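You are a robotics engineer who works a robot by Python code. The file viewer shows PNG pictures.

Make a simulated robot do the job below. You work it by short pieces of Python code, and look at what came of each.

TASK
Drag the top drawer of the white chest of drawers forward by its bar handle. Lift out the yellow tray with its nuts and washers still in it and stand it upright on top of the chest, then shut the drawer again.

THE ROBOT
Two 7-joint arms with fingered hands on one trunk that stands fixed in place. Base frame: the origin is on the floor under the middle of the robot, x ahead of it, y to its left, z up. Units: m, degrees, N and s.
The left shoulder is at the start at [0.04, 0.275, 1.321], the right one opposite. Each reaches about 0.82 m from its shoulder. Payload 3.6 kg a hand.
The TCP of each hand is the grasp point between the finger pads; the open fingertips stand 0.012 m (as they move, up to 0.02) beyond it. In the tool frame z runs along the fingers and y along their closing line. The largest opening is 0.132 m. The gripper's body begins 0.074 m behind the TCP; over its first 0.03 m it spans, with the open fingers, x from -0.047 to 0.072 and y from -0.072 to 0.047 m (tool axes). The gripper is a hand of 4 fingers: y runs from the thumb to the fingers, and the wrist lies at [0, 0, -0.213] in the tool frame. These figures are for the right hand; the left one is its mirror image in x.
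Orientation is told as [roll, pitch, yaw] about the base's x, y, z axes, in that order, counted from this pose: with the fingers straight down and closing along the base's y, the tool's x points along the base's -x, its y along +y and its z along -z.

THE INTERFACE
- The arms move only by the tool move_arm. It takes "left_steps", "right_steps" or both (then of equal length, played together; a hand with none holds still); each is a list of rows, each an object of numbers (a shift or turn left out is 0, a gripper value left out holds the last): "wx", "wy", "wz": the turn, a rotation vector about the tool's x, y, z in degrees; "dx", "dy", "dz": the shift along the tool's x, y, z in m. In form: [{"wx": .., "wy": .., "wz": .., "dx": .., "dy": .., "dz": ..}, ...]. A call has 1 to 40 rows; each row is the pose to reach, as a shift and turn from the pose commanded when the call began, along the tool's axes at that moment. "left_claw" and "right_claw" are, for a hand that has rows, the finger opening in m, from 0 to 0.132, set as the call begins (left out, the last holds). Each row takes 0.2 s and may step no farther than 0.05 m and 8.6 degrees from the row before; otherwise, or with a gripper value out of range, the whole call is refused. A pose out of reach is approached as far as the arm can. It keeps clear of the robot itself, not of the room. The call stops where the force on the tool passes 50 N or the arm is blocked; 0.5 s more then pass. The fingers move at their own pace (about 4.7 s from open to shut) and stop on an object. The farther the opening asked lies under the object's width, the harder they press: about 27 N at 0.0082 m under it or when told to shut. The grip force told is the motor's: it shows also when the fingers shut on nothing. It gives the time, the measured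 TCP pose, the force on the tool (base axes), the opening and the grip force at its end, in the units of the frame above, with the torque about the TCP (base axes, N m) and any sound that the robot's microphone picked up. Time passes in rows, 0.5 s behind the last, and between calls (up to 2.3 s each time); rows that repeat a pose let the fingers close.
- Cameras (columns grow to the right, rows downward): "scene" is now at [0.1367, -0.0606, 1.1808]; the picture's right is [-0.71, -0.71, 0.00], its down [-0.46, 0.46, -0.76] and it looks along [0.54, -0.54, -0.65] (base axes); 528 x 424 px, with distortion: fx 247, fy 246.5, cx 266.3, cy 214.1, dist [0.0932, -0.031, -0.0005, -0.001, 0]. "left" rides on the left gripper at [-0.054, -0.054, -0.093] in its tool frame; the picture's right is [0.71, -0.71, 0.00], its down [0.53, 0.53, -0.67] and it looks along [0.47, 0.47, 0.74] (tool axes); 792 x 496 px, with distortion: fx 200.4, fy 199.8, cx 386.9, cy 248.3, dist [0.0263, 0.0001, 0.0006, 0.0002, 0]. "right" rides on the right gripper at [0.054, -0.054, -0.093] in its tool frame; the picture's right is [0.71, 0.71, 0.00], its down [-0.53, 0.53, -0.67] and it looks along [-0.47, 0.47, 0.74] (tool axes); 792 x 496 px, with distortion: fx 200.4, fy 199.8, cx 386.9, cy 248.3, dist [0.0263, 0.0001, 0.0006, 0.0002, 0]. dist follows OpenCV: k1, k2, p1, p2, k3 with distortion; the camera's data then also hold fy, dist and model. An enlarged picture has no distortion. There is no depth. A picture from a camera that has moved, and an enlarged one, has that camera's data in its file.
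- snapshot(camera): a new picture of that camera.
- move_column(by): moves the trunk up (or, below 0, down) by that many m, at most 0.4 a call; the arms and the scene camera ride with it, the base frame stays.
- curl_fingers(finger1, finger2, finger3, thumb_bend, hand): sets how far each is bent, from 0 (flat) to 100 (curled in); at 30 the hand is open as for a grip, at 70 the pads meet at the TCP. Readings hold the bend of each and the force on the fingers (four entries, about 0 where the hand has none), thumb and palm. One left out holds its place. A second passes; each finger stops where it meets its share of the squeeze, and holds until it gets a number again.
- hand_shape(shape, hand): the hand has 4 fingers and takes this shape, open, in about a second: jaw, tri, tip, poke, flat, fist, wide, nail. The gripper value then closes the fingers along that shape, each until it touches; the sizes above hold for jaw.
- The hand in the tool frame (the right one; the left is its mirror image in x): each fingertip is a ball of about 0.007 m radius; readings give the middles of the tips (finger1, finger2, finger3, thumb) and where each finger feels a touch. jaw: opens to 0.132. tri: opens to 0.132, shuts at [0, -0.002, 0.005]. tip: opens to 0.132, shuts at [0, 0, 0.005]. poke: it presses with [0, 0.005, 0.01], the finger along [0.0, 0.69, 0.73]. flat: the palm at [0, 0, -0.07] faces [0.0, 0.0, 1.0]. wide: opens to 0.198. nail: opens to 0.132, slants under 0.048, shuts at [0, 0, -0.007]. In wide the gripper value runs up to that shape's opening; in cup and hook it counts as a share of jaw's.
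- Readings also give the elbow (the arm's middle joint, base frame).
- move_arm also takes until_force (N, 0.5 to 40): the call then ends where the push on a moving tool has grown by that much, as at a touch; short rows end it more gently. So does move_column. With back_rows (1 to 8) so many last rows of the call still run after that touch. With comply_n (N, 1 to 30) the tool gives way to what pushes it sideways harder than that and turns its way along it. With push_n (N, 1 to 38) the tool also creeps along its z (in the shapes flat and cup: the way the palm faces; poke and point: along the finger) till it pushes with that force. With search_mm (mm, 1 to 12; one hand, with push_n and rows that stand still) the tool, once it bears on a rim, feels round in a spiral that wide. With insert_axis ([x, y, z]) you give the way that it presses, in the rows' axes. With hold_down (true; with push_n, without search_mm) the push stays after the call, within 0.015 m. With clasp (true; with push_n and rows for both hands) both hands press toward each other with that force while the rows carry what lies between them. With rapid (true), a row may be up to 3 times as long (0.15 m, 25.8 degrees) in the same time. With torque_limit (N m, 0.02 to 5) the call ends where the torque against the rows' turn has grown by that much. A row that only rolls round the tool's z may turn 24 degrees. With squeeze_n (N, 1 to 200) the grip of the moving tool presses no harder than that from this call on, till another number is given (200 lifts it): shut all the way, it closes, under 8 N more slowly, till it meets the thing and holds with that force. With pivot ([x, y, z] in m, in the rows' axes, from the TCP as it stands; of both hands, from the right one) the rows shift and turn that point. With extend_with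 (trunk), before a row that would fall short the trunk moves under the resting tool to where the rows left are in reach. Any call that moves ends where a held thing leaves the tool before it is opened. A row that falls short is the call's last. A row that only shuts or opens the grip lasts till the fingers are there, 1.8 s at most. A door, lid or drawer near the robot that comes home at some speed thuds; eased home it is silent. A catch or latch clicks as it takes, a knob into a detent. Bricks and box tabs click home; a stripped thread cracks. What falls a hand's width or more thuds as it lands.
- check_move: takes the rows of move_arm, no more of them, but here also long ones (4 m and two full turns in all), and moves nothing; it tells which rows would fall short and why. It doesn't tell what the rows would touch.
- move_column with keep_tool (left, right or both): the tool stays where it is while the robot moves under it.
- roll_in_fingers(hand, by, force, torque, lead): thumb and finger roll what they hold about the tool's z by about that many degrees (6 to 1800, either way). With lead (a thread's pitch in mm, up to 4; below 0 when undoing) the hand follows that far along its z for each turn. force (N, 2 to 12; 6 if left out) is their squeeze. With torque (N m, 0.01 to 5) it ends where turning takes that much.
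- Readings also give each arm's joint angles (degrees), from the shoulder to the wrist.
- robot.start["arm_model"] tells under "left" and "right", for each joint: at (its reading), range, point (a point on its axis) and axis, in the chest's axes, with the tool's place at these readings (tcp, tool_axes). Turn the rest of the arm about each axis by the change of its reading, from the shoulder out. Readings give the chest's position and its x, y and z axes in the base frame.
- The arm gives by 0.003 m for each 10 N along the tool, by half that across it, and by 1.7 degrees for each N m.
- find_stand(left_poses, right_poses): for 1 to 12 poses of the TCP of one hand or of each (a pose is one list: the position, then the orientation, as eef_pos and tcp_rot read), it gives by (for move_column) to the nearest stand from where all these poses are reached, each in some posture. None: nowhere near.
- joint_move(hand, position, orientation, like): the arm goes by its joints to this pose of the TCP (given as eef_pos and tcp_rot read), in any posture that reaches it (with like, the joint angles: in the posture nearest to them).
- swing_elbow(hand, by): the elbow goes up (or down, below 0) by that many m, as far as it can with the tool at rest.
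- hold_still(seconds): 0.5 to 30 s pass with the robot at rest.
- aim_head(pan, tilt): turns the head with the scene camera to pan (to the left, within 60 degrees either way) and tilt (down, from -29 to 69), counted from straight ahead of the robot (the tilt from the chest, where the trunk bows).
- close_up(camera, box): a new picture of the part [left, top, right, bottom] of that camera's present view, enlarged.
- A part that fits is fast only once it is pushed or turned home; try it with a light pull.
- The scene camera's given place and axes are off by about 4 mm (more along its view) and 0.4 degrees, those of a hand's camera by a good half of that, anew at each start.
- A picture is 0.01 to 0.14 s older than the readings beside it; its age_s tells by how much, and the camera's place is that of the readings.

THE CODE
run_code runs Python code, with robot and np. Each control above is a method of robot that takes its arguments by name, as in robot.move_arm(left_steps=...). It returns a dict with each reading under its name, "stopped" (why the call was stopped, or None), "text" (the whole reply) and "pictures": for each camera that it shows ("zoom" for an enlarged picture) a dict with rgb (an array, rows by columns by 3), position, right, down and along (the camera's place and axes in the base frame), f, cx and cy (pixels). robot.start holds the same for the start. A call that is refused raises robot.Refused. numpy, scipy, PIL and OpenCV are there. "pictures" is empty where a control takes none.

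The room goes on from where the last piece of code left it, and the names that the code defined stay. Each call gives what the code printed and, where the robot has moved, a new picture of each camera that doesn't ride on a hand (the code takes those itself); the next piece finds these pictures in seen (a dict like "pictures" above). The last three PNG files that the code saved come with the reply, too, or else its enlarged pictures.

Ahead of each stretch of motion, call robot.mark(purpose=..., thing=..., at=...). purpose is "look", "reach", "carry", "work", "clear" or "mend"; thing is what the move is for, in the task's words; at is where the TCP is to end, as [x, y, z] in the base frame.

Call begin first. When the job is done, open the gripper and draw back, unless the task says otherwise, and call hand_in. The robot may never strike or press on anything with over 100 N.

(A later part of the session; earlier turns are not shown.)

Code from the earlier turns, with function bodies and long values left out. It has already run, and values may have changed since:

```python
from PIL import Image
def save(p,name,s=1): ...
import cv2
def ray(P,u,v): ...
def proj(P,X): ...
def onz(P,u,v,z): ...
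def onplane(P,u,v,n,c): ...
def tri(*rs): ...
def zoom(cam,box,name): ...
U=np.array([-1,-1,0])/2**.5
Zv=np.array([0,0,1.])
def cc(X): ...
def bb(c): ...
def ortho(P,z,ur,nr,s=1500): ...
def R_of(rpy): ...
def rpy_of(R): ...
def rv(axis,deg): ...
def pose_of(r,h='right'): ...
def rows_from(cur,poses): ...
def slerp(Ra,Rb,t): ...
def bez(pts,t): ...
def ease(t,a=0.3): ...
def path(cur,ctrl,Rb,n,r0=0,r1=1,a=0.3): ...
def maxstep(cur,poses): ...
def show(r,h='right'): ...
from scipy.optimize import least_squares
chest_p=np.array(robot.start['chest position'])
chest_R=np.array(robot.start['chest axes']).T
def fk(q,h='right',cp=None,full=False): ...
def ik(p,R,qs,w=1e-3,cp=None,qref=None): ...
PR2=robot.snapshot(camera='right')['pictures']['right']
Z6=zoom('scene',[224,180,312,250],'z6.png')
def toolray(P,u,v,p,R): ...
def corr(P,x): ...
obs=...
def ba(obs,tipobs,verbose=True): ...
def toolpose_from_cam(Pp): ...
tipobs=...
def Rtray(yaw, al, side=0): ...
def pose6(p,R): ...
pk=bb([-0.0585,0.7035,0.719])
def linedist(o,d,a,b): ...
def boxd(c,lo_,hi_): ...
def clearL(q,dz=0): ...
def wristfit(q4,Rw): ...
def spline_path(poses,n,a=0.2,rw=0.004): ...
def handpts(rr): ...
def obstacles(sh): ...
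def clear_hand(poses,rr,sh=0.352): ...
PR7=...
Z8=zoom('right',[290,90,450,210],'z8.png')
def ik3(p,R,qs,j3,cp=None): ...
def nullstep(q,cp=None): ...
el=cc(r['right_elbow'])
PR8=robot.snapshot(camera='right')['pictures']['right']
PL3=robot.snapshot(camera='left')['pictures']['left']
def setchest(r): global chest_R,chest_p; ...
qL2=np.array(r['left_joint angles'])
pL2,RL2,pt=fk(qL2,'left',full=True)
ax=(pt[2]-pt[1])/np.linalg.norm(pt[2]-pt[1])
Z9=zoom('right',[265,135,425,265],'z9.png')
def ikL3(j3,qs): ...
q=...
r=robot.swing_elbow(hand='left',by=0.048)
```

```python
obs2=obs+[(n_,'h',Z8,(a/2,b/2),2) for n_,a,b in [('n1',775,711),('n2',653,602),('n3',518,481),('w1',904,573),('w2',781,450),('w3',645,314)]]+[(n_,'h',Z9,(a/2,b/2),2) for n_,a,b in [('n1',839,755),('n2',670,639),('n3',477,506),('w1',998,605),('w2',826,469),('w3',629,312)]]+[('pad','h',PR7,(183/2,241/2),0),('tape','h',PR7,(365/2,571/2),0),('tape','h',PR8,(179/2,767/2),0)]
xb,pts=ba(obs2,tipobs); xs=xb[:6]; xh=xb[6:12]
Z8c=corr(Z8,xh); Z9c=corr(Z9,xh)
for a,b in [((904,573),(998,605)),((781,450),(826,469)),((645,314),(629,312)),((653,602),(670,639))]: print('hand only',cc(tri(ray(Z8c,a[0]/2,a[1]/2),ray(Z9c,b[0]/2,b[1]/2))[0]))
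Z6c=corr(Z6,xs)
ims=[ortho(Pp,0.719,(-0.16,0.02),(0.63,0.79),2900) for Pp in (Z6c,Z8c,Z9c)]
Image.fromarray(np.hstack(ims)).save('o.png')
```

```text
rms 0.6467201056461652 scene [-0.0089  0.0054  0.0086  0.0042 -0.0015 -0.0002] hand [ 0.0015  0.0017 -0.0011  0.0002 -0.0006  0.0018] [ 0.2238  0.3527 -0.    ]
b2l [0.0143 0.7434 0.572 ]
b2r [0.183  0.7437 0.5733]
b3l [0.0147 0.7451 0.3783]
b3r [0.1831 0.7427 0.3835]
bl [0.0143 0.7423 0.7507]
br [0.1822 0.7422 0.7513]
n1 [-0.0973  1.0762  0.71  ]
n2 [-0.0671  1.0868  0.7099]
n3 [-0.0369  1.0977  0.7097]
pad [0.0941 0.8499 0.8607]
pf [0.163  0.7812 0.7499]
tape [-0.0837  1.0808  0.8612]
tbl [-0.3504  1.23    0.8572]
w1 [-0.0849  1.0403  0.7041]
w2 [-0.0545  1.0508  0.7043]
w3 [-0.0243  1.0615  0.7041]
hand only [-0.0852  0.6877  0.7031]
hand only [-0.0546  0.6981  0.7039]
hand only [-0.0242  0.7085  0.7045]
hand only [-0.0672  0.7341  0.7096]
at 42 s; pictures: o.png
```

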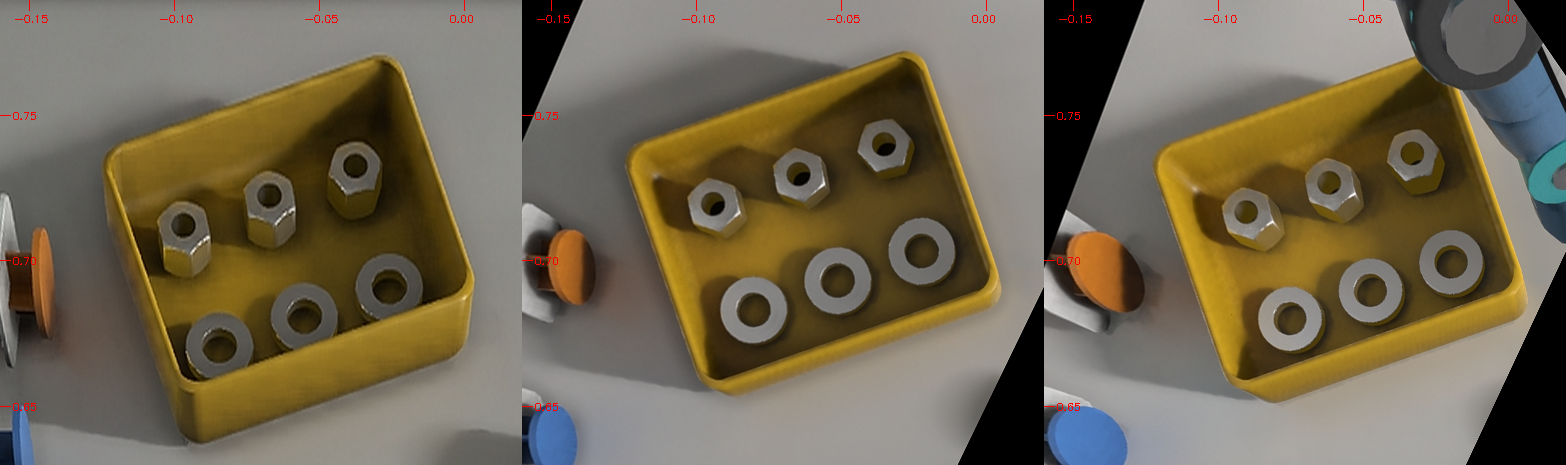

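```python
yaw=19.5; al=4.5; off=0.009
Rt=Rtray(yaw,al); eT=rv(Zv,yaw)@U; mT=np.cross(Zv,eT)
tc=bb([-0.0608,0.7162,0.699])
gp=tc-off*mT+Zv*0.0128-0.005*Rt[:,2]; print(cc(gp))
hov=gp+Zv*0.03
cur=pose_of(r)
ps=path(cur,[hov+Zv*0.02-mT*0.008,hov],Rt,10,r1=0.8)
print(clear_hand(ps+[(gp,Rt)],0.073),maxstep(cur,ps))
for n_,a_ in [(0.81,4.5),(0.82,4.5),(0.82,7.5),(0.83,7.5)]:
    q,e=ik(bb([0.02,n_,0.878]),Rtray(4,a_),np.array([55,45,-40,40,30,-60,-30.])); pt=fk(q,full=True)[2]; print(n_,a_,q.round(),round(e,2),np.linalg.norm(pt[5]-pt[1]).round(4))
robot.mark(purpose='reach',thing='yellow tray',at=[float(x) for x in gp])
r=robot.move_arm(right_steps=rows_from(cur,ps),right_claw=0.132); show(r); cmd=ps[-1]
print(r['left_elbow'])
PR9=robot.snapshot(camera='right')['pictures']['right']; save(PR9,'r9.png',2)
Z10=zoom('scene',[210,70,340,180],'z10.png'); save(Z10,'z10.png',2)
```

```text
[-0.0577  0.7073  0.7168]
{'top': (0.014, 9), 'front': (0.121, 0), 'bar': (0.177, 0), 'floor': (-0.002, 10)} (np.float64(0.01535480171105941), np.float64(0.44686087808347424))
0.81 4.5 [ 58.  55. -33.  37.  62. -88. -62.] 0.0 0.5871
0.82 4.5 [ 62.  51. -26.  28.  54. -88. -68.] 0.0 0.5964
0.82 7.5 [ 57.  54. -28.  38.  57. -87. -62.] 0.0 0.5861
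0.83 7.5 [ 61.  52. -27.  29.  54. -85. -67.] 0.0 0.5954
stopped: None t 44.1 chest coords [-0.057   0.7071  0.7461]
time: 44.1
right_eef_pos: [0.5403, -0.4597, 0.7461]
right_tcp_rot: [-0.3, -4.6, -25.8]
right_ft_force: [-0.5, 0.2, 0.0]
right_moment: [-0.02, -0.01, 0.05]
right_gripper_width: 0.1316
right_gripper_force: 0.0
right_shape: jaw
right_bend: [30.0, 30.0, 30.0, 30.0]
right_finger forces: [0.1, 0.0, 0.1, 0.0, 0.1, 0.1]
right_fingertips: [[0.0726, -0.0001, 0.0045], [0.0003, 0.0734, 0.0048], [-0.0733, 0.0, 0.0051], [0.0001, -0.0728, 0.005]]
right_joint angles: [42.0, 47.5, -34.8, 60.8, 57.3, -80.5, -53.9]
right_elbow: [0.2406, -0.4705, 1.0051]
right joints allow a turn about the tool's z of: [280.0, -120.0]
trunk travel left (down, up): [-0.423, 0.253]
chest position: [0.0067, -0.0002, 1.1445]
chest axes: [[0.9995, 0.0, -0.0304], [0.0, 1.0, 0.0001], [0.0304, -0.0001, 0.9995]]
head pan, tilt: [-45.0, 40.1]
[0.2236, 0.1514, 1.406]
z10.png (425, 528, 3) {'position': array([ 0.1376, -0.0609,  1.0284]), 'right': array([-0.7077, -0.7065,  0.0006]), 'down': array([-0.4555,  0.4556, -0.7648]), 'along': array([ 0.5401, -0.5415, -0.6442]), 'f': 984.3, 'cx': 229.8, 'cy': 559.8, 'age_s': 0.051}
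at 44 s; pictures: scene, r9.png, z10.png
```

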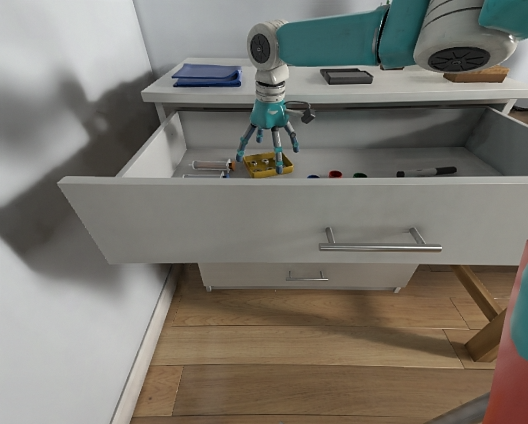

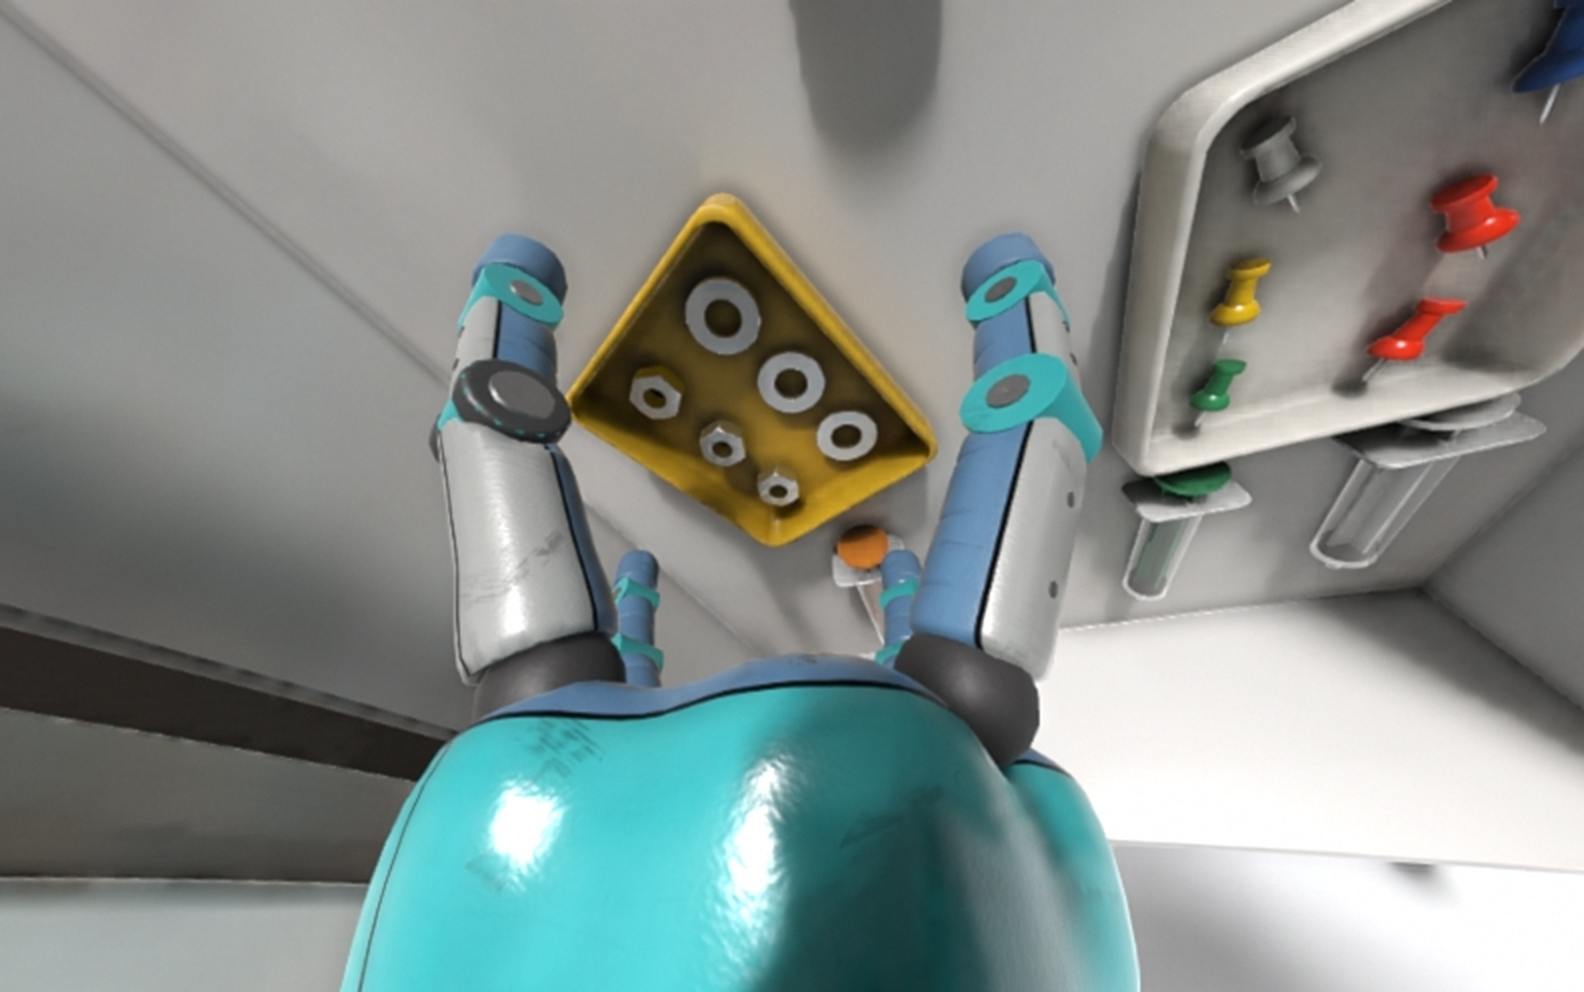

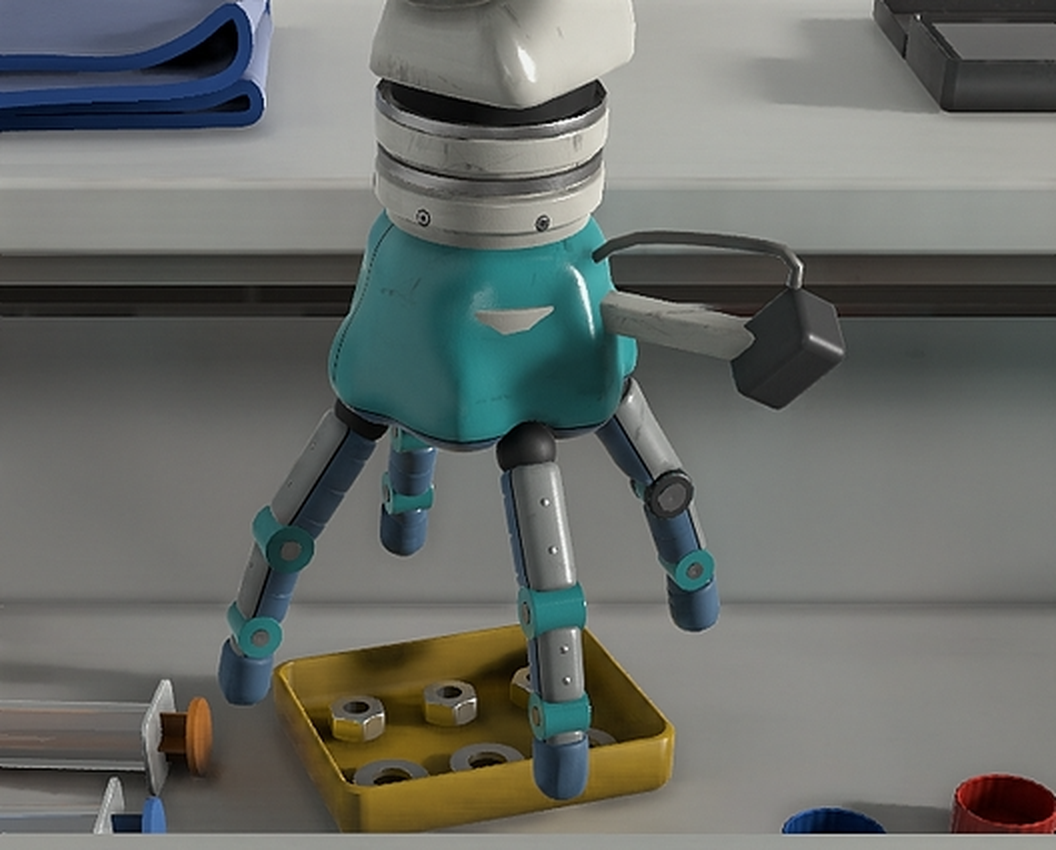

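```python
PR9c=corr(PR9,xh); p,R=pose_of(r)
s_=4500; im=ortho(PR9c,0.717,(-0.17,0.04),(0.61,0.80),s_)
for t in r['right_fingertips']:
    c=cc(p+R@np.array(t)); print(c); cv2.circle(im,(int((c[0]+0.17)*s_),int((0.80-c[1])*s_)),int(0.0075*s_),(255,0,0),2)
Image.fromarray(im).save('o.png')
for nm,px,b in [('w3',(722.5,316.5),(629,312)),('w2',(791.5,382.5),(826,469)),('w1',(846.5,436),(998,605))]:
    X,e=tri(ray(PR9c,px[0]/2,px[1]/2),ray(Z9c,b[0]/2,b[1]/2)); print(nm,cc(X),e)
```

```text
[-0.0332  0.6391  0.7358]
[-0.1263  0.6831  0.7409]
[-0.0811  0.7765  0.7469]
[0.0117 0.7313 0.7415]
w3 [-0.0232  0.7086  0.7044] [0.0007, 0.0007]
w2 [-0.0536  0.698   0.7042] [0.0006, 0.0006]
w1 [-0.0843  0.6877  0.7035] [0.0003, 0.0003]
at 44 s; pictures: o.png
```

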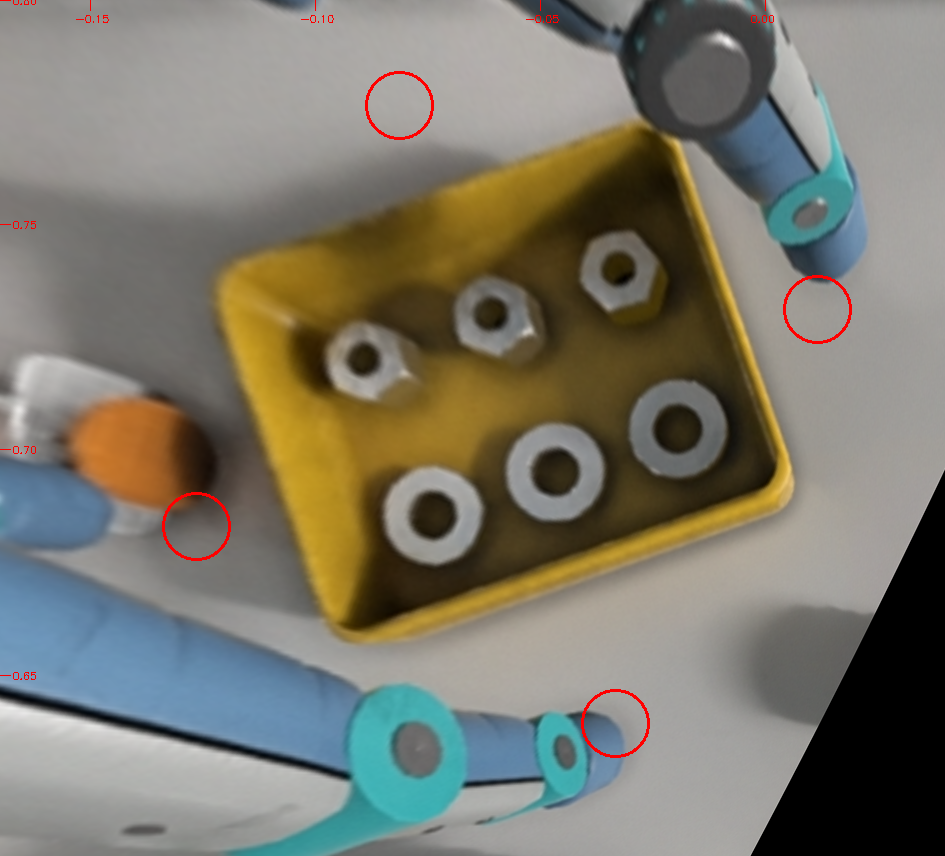

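```python
tgt=gp+U*0.0005
ps=[(hov+(tgt-hov)*d/0.03,Rt) for d in (0.004,0.009,0.014,0.019,0.023,0.026,0.028,0.0295,0.031,0.032)]
r=robot.move_arm(right_steps=rows_from(cmd,ps),right_claw=0.124,until_force=2.5); show(r)
p,R=pose_of(r); print([cc(p+R@np.array(t)) for t in r['right_fingertips']])
PR10=robot.snapshot(camera='right')['pictures']['right']; save(PR10,'r10.png',2)
Z11=zoom('scene',[224,115,312,185],'z11.png'); save(Z11,'z11.png',2)
```

```text
stopped: stopped in row 4 (right hand): the force on the tool changed by as much as was asked; the commanded pose now lies on the row's line, as far along as the tool got t 45.4 chest coords [-0.0564  0.7044  0.7357]
time: 45.4
right_eef_pos: [0.538, -0.4582, 0.7357]
right_tcp_rot: [-0.3, -4.6, -25.8]
right_ft_force: [-0.7, 0.0, 0.8]
right_moment: [0.02, 0.0, -0.01]
right_gripper_width: 0.123
right_gripper_force: 0.1
right_shape: jaw
right_bend: [33.0, 32.0, 33.0, 33.0]
right_finger forces: [0.0, 0.1, 0.1, 0.0, 0.1, 0.0]
right_fingertips: [[0.0687, -0.0005, 0.0054], [-0.0004, 0.0692, 0.0053], [-0.0676, 0.0004, 0.005], [-0.0002, -0.0694, 0.0055]]
right_joint angles: [41.8, 46.5, -35.1, 59.0, 56.8, -79.1, -54.6]
right_elbow: [0.239, -0.4727, 1.002]
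right joints allow a turn about the tool's z of: [270.0, -120.0]
trunk travel left (down, up): [-0.422, 0.253]
chest position: [0.0066, -0.0002, 1.1445]
chest axes: [[0.9995, 0.0, -0.0303], [0.0, 1.0, 0.0001], [0.0303, -0.0001, 0.9995]]
head pan, tilt: [-45.0, 40.1]
stopped in row 4 (right hand): the force on the tool changed by as much as was asked; the commanded pose now lies on the row's line, as far along as the tool got
[array([-0.0336,  0.6403,  0.7248]), array([-0.122 ,  0.6825,  0.7301]), array([-0.0791,  0.7683,  0.7361]), array([0.0089, 0.7278, 0.7306])]
z11.png (425, 528, 3) {'position': array([ 0.1375, -0.0609,  1.0284]), 'right': array([-0.7077, -0.7065,  0.0005]), 'down': array([-0.4554,  0.4556, -0.7649]), 'along': array([ 0.5402, -0.5415, -0.6442]), 'f': 1487.6, 'cx': 253.7, 'cy': 594.6, 'age_s': 0.038}
at 45 s; pictures: scene, r10.png, z11.png
```

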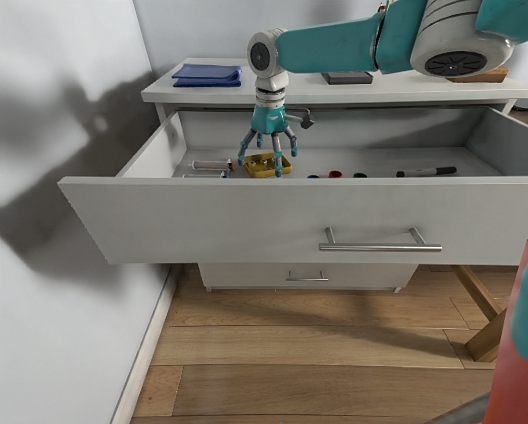

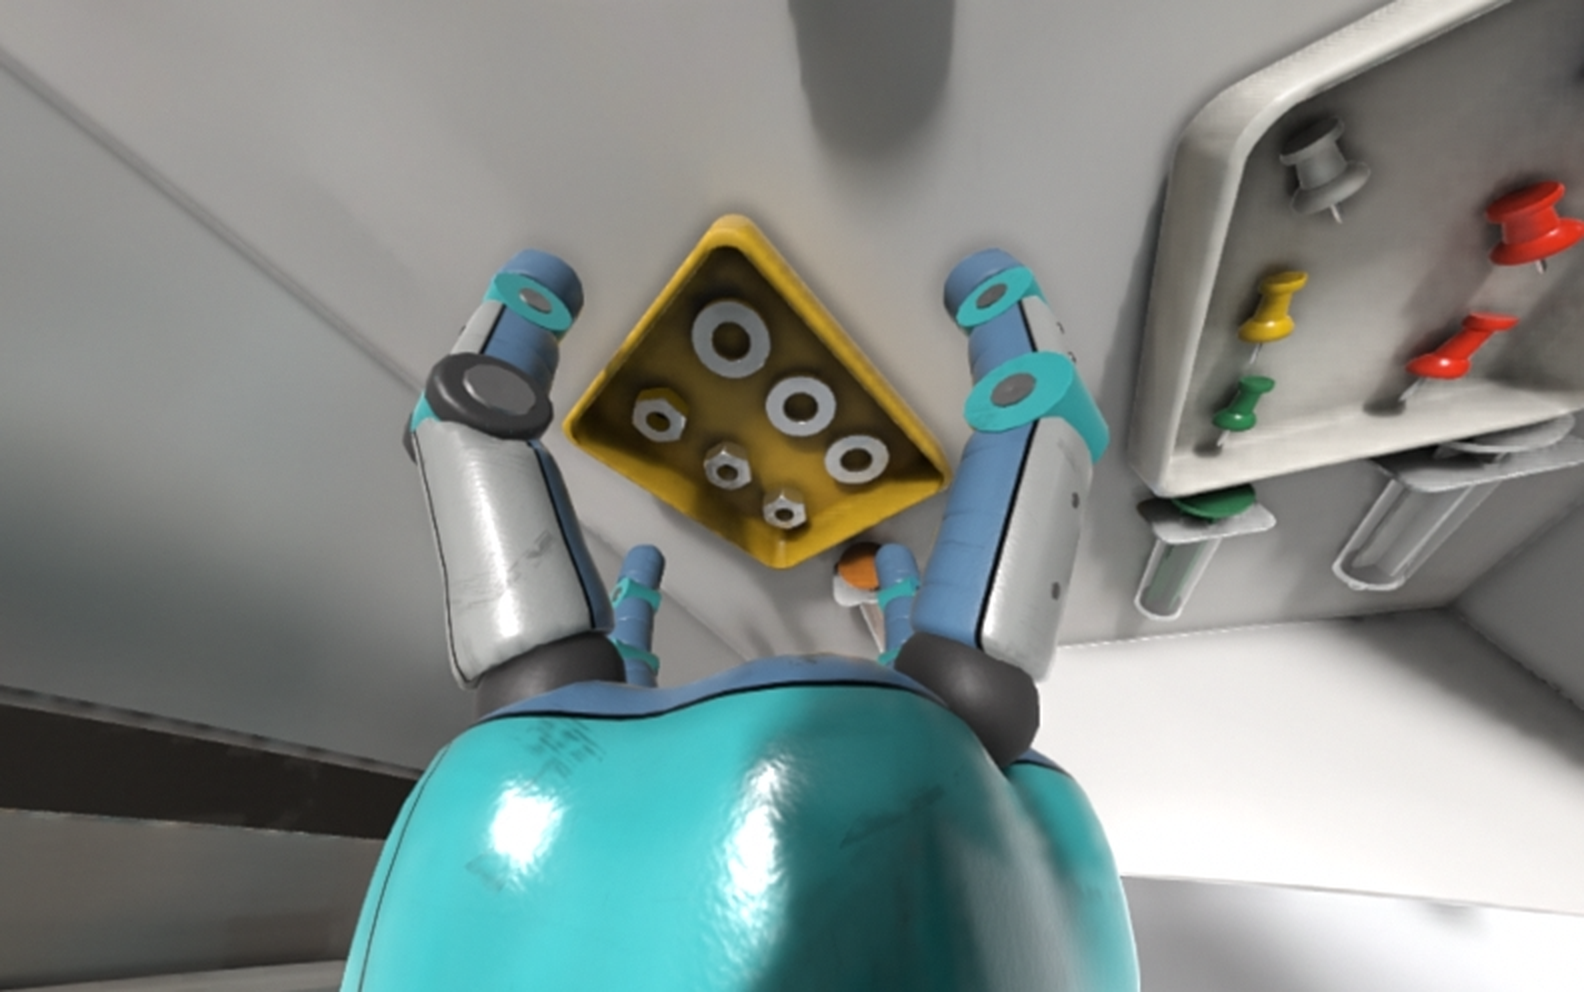

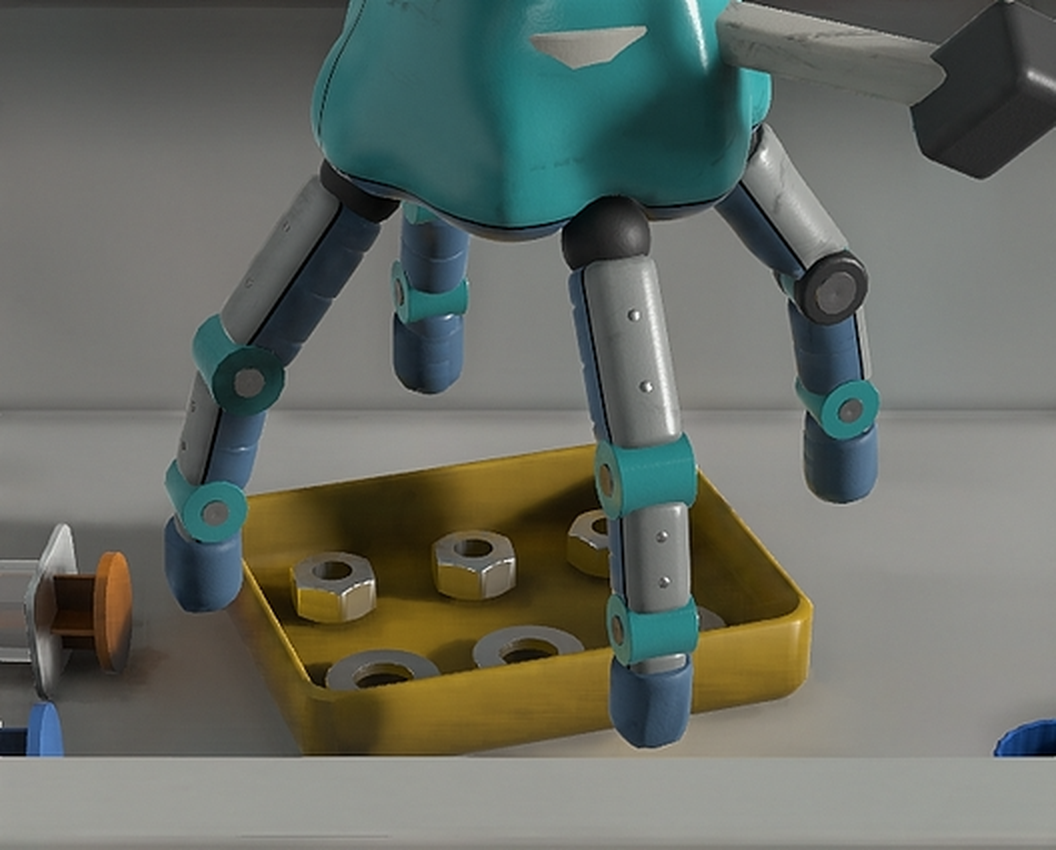

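```python
def line_nz(ob):
    A=[];b=[]
    for Pp,px in ob:
        o,d=ray(corr(Pp,xh),px[0]/2,px[1]/2); o=cc(o)[1:]; d=cc(d)[1:]; d/=np.linalg.norm(d); n_=np.array([-d[1],d[0]]); A.append(n_); b.append(n_@o)
    x=np.linalg.lstsq(np.array(A),np.array(b),rcond=None)[0]; return x,np.array(A)@x-b
print('lower edge',line_nz([(PR9,(0,878)),(PR9,(365,882)),(PR10,(345,960)),(PR8,(0,483)),(PR8,(450,665)),(PR2,(47,0)),(PR7,(226,0))]))
print('upper edge',line_nz([(PR8,(0,610)),(PR8,(465,725)),(PR2,(0,207)),(PR7,(168,0))]))
Z12=zoom('scene',[215,15,345,135],'z12.png'); save(Z12,'z12.png',2)
q=np.array(r['right_joint angles']); print([cc(x).round(3) for x in fk(q,full=True)[2]],cc(fk(q)[0]))
print(cc(fk([42.0, 47.5, -34.8, 60.8, 57.3, -80.5, -53.9])[0]))
fs=[]
for i in range(6):
    o=robot.snapshot(camera='scene'); fs.append(o.get('right_ft_force'))
print(fs, o['text'][:600])
ck=robot.check_move(right_steps=[{}]); print(ck['text'])
print([ (p+R@np.array(t)).round(3) for t in r['right_fingertips']])
```

```text
lower edge (array([0.7698, 0.8371]), array([ 0.0003,  0.0008,  0.003 , -0.0015, -0.0048,  0.0004,  0.0027]))
upper edge (array([0.7665, 0.8577]), array([-0.0015, -0.0002,  0.001 ,  0.0012]))
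z12.png (425, 528, 3) {'position': array([ 0.1375, -0.0609,  1.0284]), 'right': array([-0.7077, -0.7065,  0.0005]), 'down': array([-0.4554,  0.4556, -0.7649]), 'along': array([ 0.5402, -0.5415, -0.6442]), 'f': 930.2, 'cx': 213.3, 'cy': 718.3, 'age_s': 0.038}
[array([0.134, 0.17 , 1.145]), array([0.171, 0.227, 1.15 ]), array([0.177, 0.308, 1.104]), array([0.163, 0.502, 1.   ]), array([0.106, 0.575, 0.974]), array([-0.052,  0.689,  0.949]), array([-0.053,  0.693,  0.894])] [-0.0563  0.7055  0.7369]
[-0.0565  0.7056  0.7481]
[None, None, None, None, None, None] taken
every row is in reach
right fingertips at the last pose, as now bent (base frame): [[0.478, -0.43, 0.726], [0.57, -0.397, 0.731], [0.601, -0.489, 0.737], [0.51, -0.522, 0.731]]
[array([ 0.477, -0.429,  0.725]), array([ 0.569, -0.396,  0.73 ]), array([ 0.599, -0.487,  0.736]), array([ 0.508, -0.521,  0.731])]
at 45 s; pictures: scene, z12.png
```

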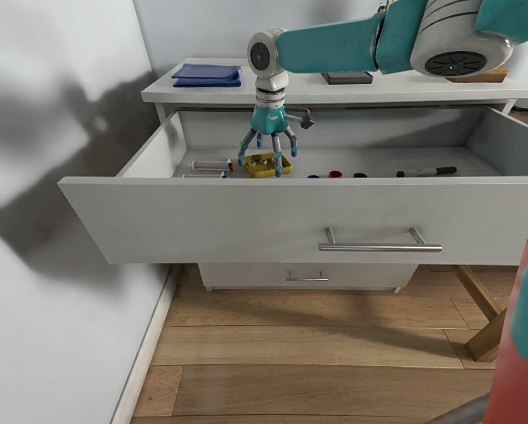

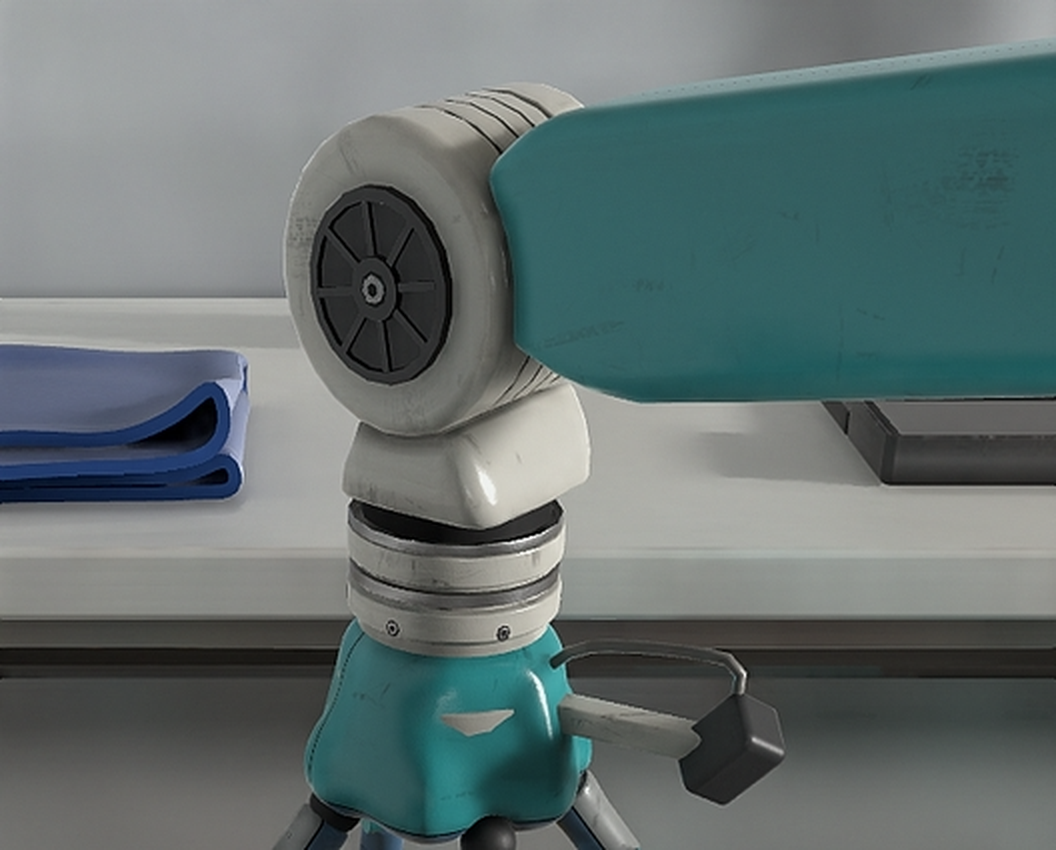

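```python
c0=(np.array([*gp[:2],0.736]),Rt)
ps=[(c0[0]-Zv*d,Rt) for d in (0.004,0.009,0.013,0.016,0.018,0.0195,0.0205)]
r=robot.move_arm(right_steps=rows_from(c0,ps),until_force=5); show(r)
p,R=pose_of(r); print([cc(p+R@np.array(t)) for t in r['right_fingertips']], cc(fk(r['right_joint angles'])[0]))
PR10=robot.snapshot(camera='right')['pictures']['right']; save(PR10,'r10.png',2)
Z11=zoom('scene',[224,115,312,185],'z11.png'); save(Z11,'z11.png',2)
```

```text
stopped: None t 47.1 chest coords [-0.0573  0.7058  0.7156]
time: 47.1
right_eef_pos: [0.5396, -0.4585, 0.7156]
right_tcp_rot: [-0.3, -4.4, -25.8]
right_ft_force: [0.1, -0.5, 0.2]
right_moment: [0.08, 0.03, -0.01]
right_gripper_width: 0.1234
right_gripper_force: 0.0
right_shape: jaw
right_bend: [32.0, 32.0, 33.0, 33.0]
right_finger forces: [0.6, 0.1, 0.0, 0.0, 0.1, 0.0]
right_fingertips: [[0.0687, -0.0005, 0.0054], [-0.0004, 0.0692, 0.0053], [-0.0686, -0.0002, 0.005], [-0.0002, -0.0694, 0.0055]]
right_touch: [[0.0706, 0.0016, 0.0107], -, -, -]
right_joint angles: [41.8, 44.5, -35.7, 55.1, 56.1, -76.5, -56.3]
right_elbow: [0.244, -0.4673, 0.9947]
right joints allow a turn about the tool's z of: [270.0, -120.0]
trunk travel left (down, up): [-0.422, 0.253]
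chest position: [0.0066, -0.0001, 1.1446]
chest axes: [[0.9995, 0.0, -0.0303], [0.0, 1.0, 0.0], [0.0303, 0.0, 0.9995]]
head pan, tilt: [-45.0, 40.1]
[array([-0.0345,  0.6416,  0.7049]), array([-0.1229,  0.6838,  0.71  ]), array([-0.0798,  0.7708,  0.7159]), array([0.008 , 0.7292, 0.7105])] [-0.0566  0.7057  0.7172]
z11.png (425, 528, 3) {'position': array([ 0.1375, -0.0608,  1.0284]), 'right': array([-0.7077, -0.7065,  0.0006]), 'down': array([-0.4554,  0.4555, -0.7649]), 'along': array([ 0.5402, -0.5416, -0.6441]), 'f': 1487.6, 'cx': 253.7, 'cy': 594.6, 'age_s': 0.041}
at 47 s; pictures: scene, r10.png, z11.png
```

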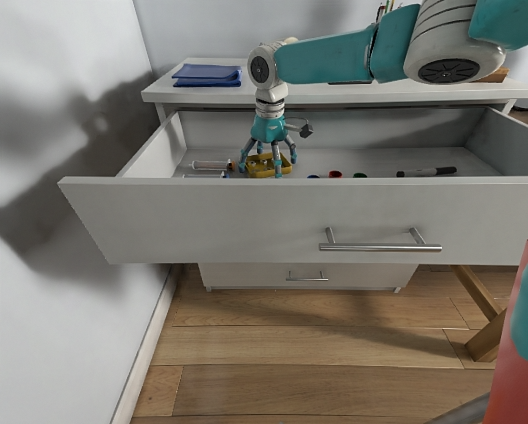

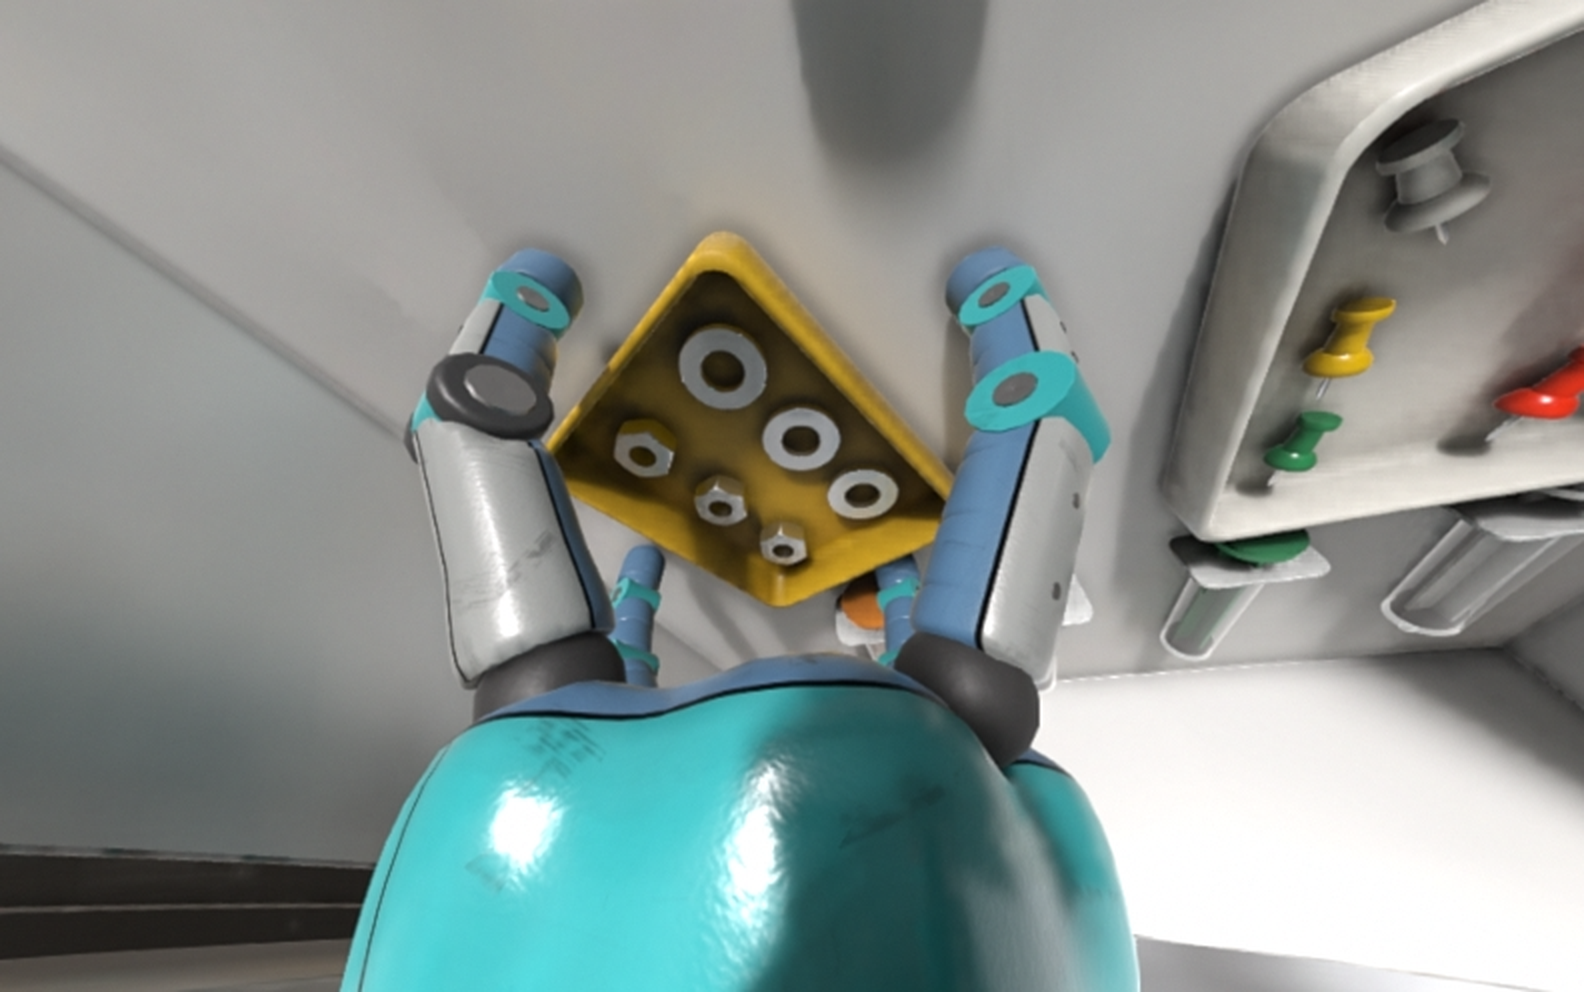

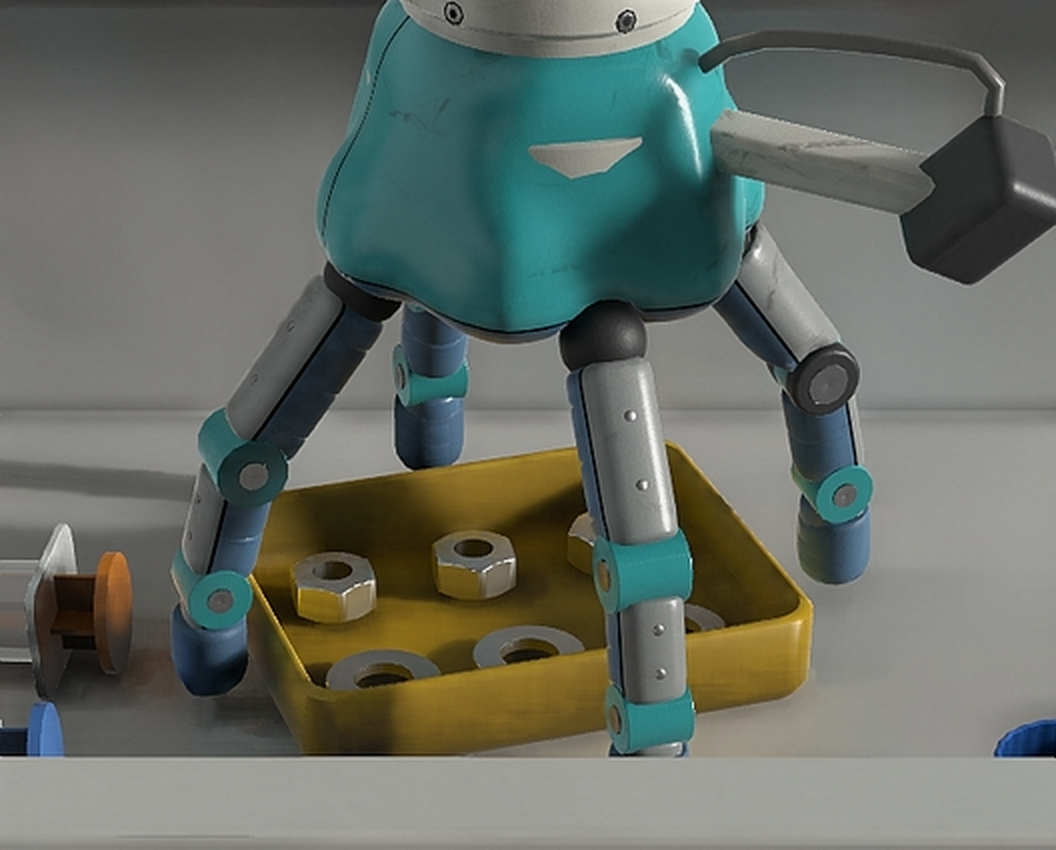

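```python
cmd=ps[-1]
r=robot.move_arm(right_steps=[{}],right_claw=0.0,squeeze_n=16); show(r)
p,R=pose_of(r); print([cc(p+R@np.array(t)) for t in r['right_fingertips']])
PR11=robot.snapshot(camera='right')['pictures']['right']; save(PR11,'r11.png',2)
Z13=zoom('scene',[224,115,312,185],'z13.png'); save(Z13,'z13.png',2)
```

```text
stopped: None t 49.8 chest coords [-0.0577  0.7057  0.7154]
time: 49.8
right_eef_pos: [0.5398, -0.4582, 0.7154]
right_tcp_rot: [-0.2, -4.6, -25.8]
right_ft_force: [-0.8, 0.5, -0.9]
right_mean force: [-0.1, 0.05, 0.37]
right_moment: [0.04, -0.04, 0.0]
right_gripper_width: 0.094
right_gripper_force: 16.2
right_shape: jaw
right_bend: [50.0, 39.0, 40.0, 40.0]
right_finger forces: [14.8, 14.2, 15.0, 0.0, 16.8, 0.0]
right_fingertips: [[0.0412, -0.0003, 0.0042], [-0.0001, 0.0583, 0.0055], [-0.0572, -0.0003, 0.0056], [-0.0001, -0.0591, 0.0049]]
right_touch: [[0.0363, 0.0003, 0.005], [0.0004, 0.0555, 0.006], [-0.0532, -0.0003, 0.0045], [-0.0007, -0.0553, 0.0011]]
right_joint angles: [41.6, 44.6, -35.6, 55.4, 56.1, -76.4, -56.1]
right_elbow: [0.2406, -0.462, 0.9946]
right joints allow a turn about the tool's z of: [270.0, -120.0]
trunk travel left (down, up): [-0.422, 0.253]
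chest position: [0.0067, -0.0002, 1.1445]
chest axes: [[0.9995, 0.0, -0.0303], [0.0, 1.0, 0.0001], [0.0303, -0.0001, 0.9995]]
head pan, tilt: [-45.0, 40.1]
[array([-0.044 ,  0.6673,  0.7079]), array([-0.1129,  0.6871,  0.7097]), array([-0.0763,  0.7601,  0.7144]), array([-0.002 ,  0.7256,  0.7107])]
z13.png (425, 528, 3) {'position': array([ 0.1375, -0.0609,  1.0284]), 'right': array([-0.7077, -0.7065,  0.0006]), 'down': array([-0.4554,  0.4556, -0.7649]), 'along': array([ 0.5401, -0.5415, -0.6442]), 'f': 1487.6, 'cx': 253.7, 'cy': 594.6, 'age_s': 0.047}
at 50 s; pictures: scene, r11.png, z13.png
```

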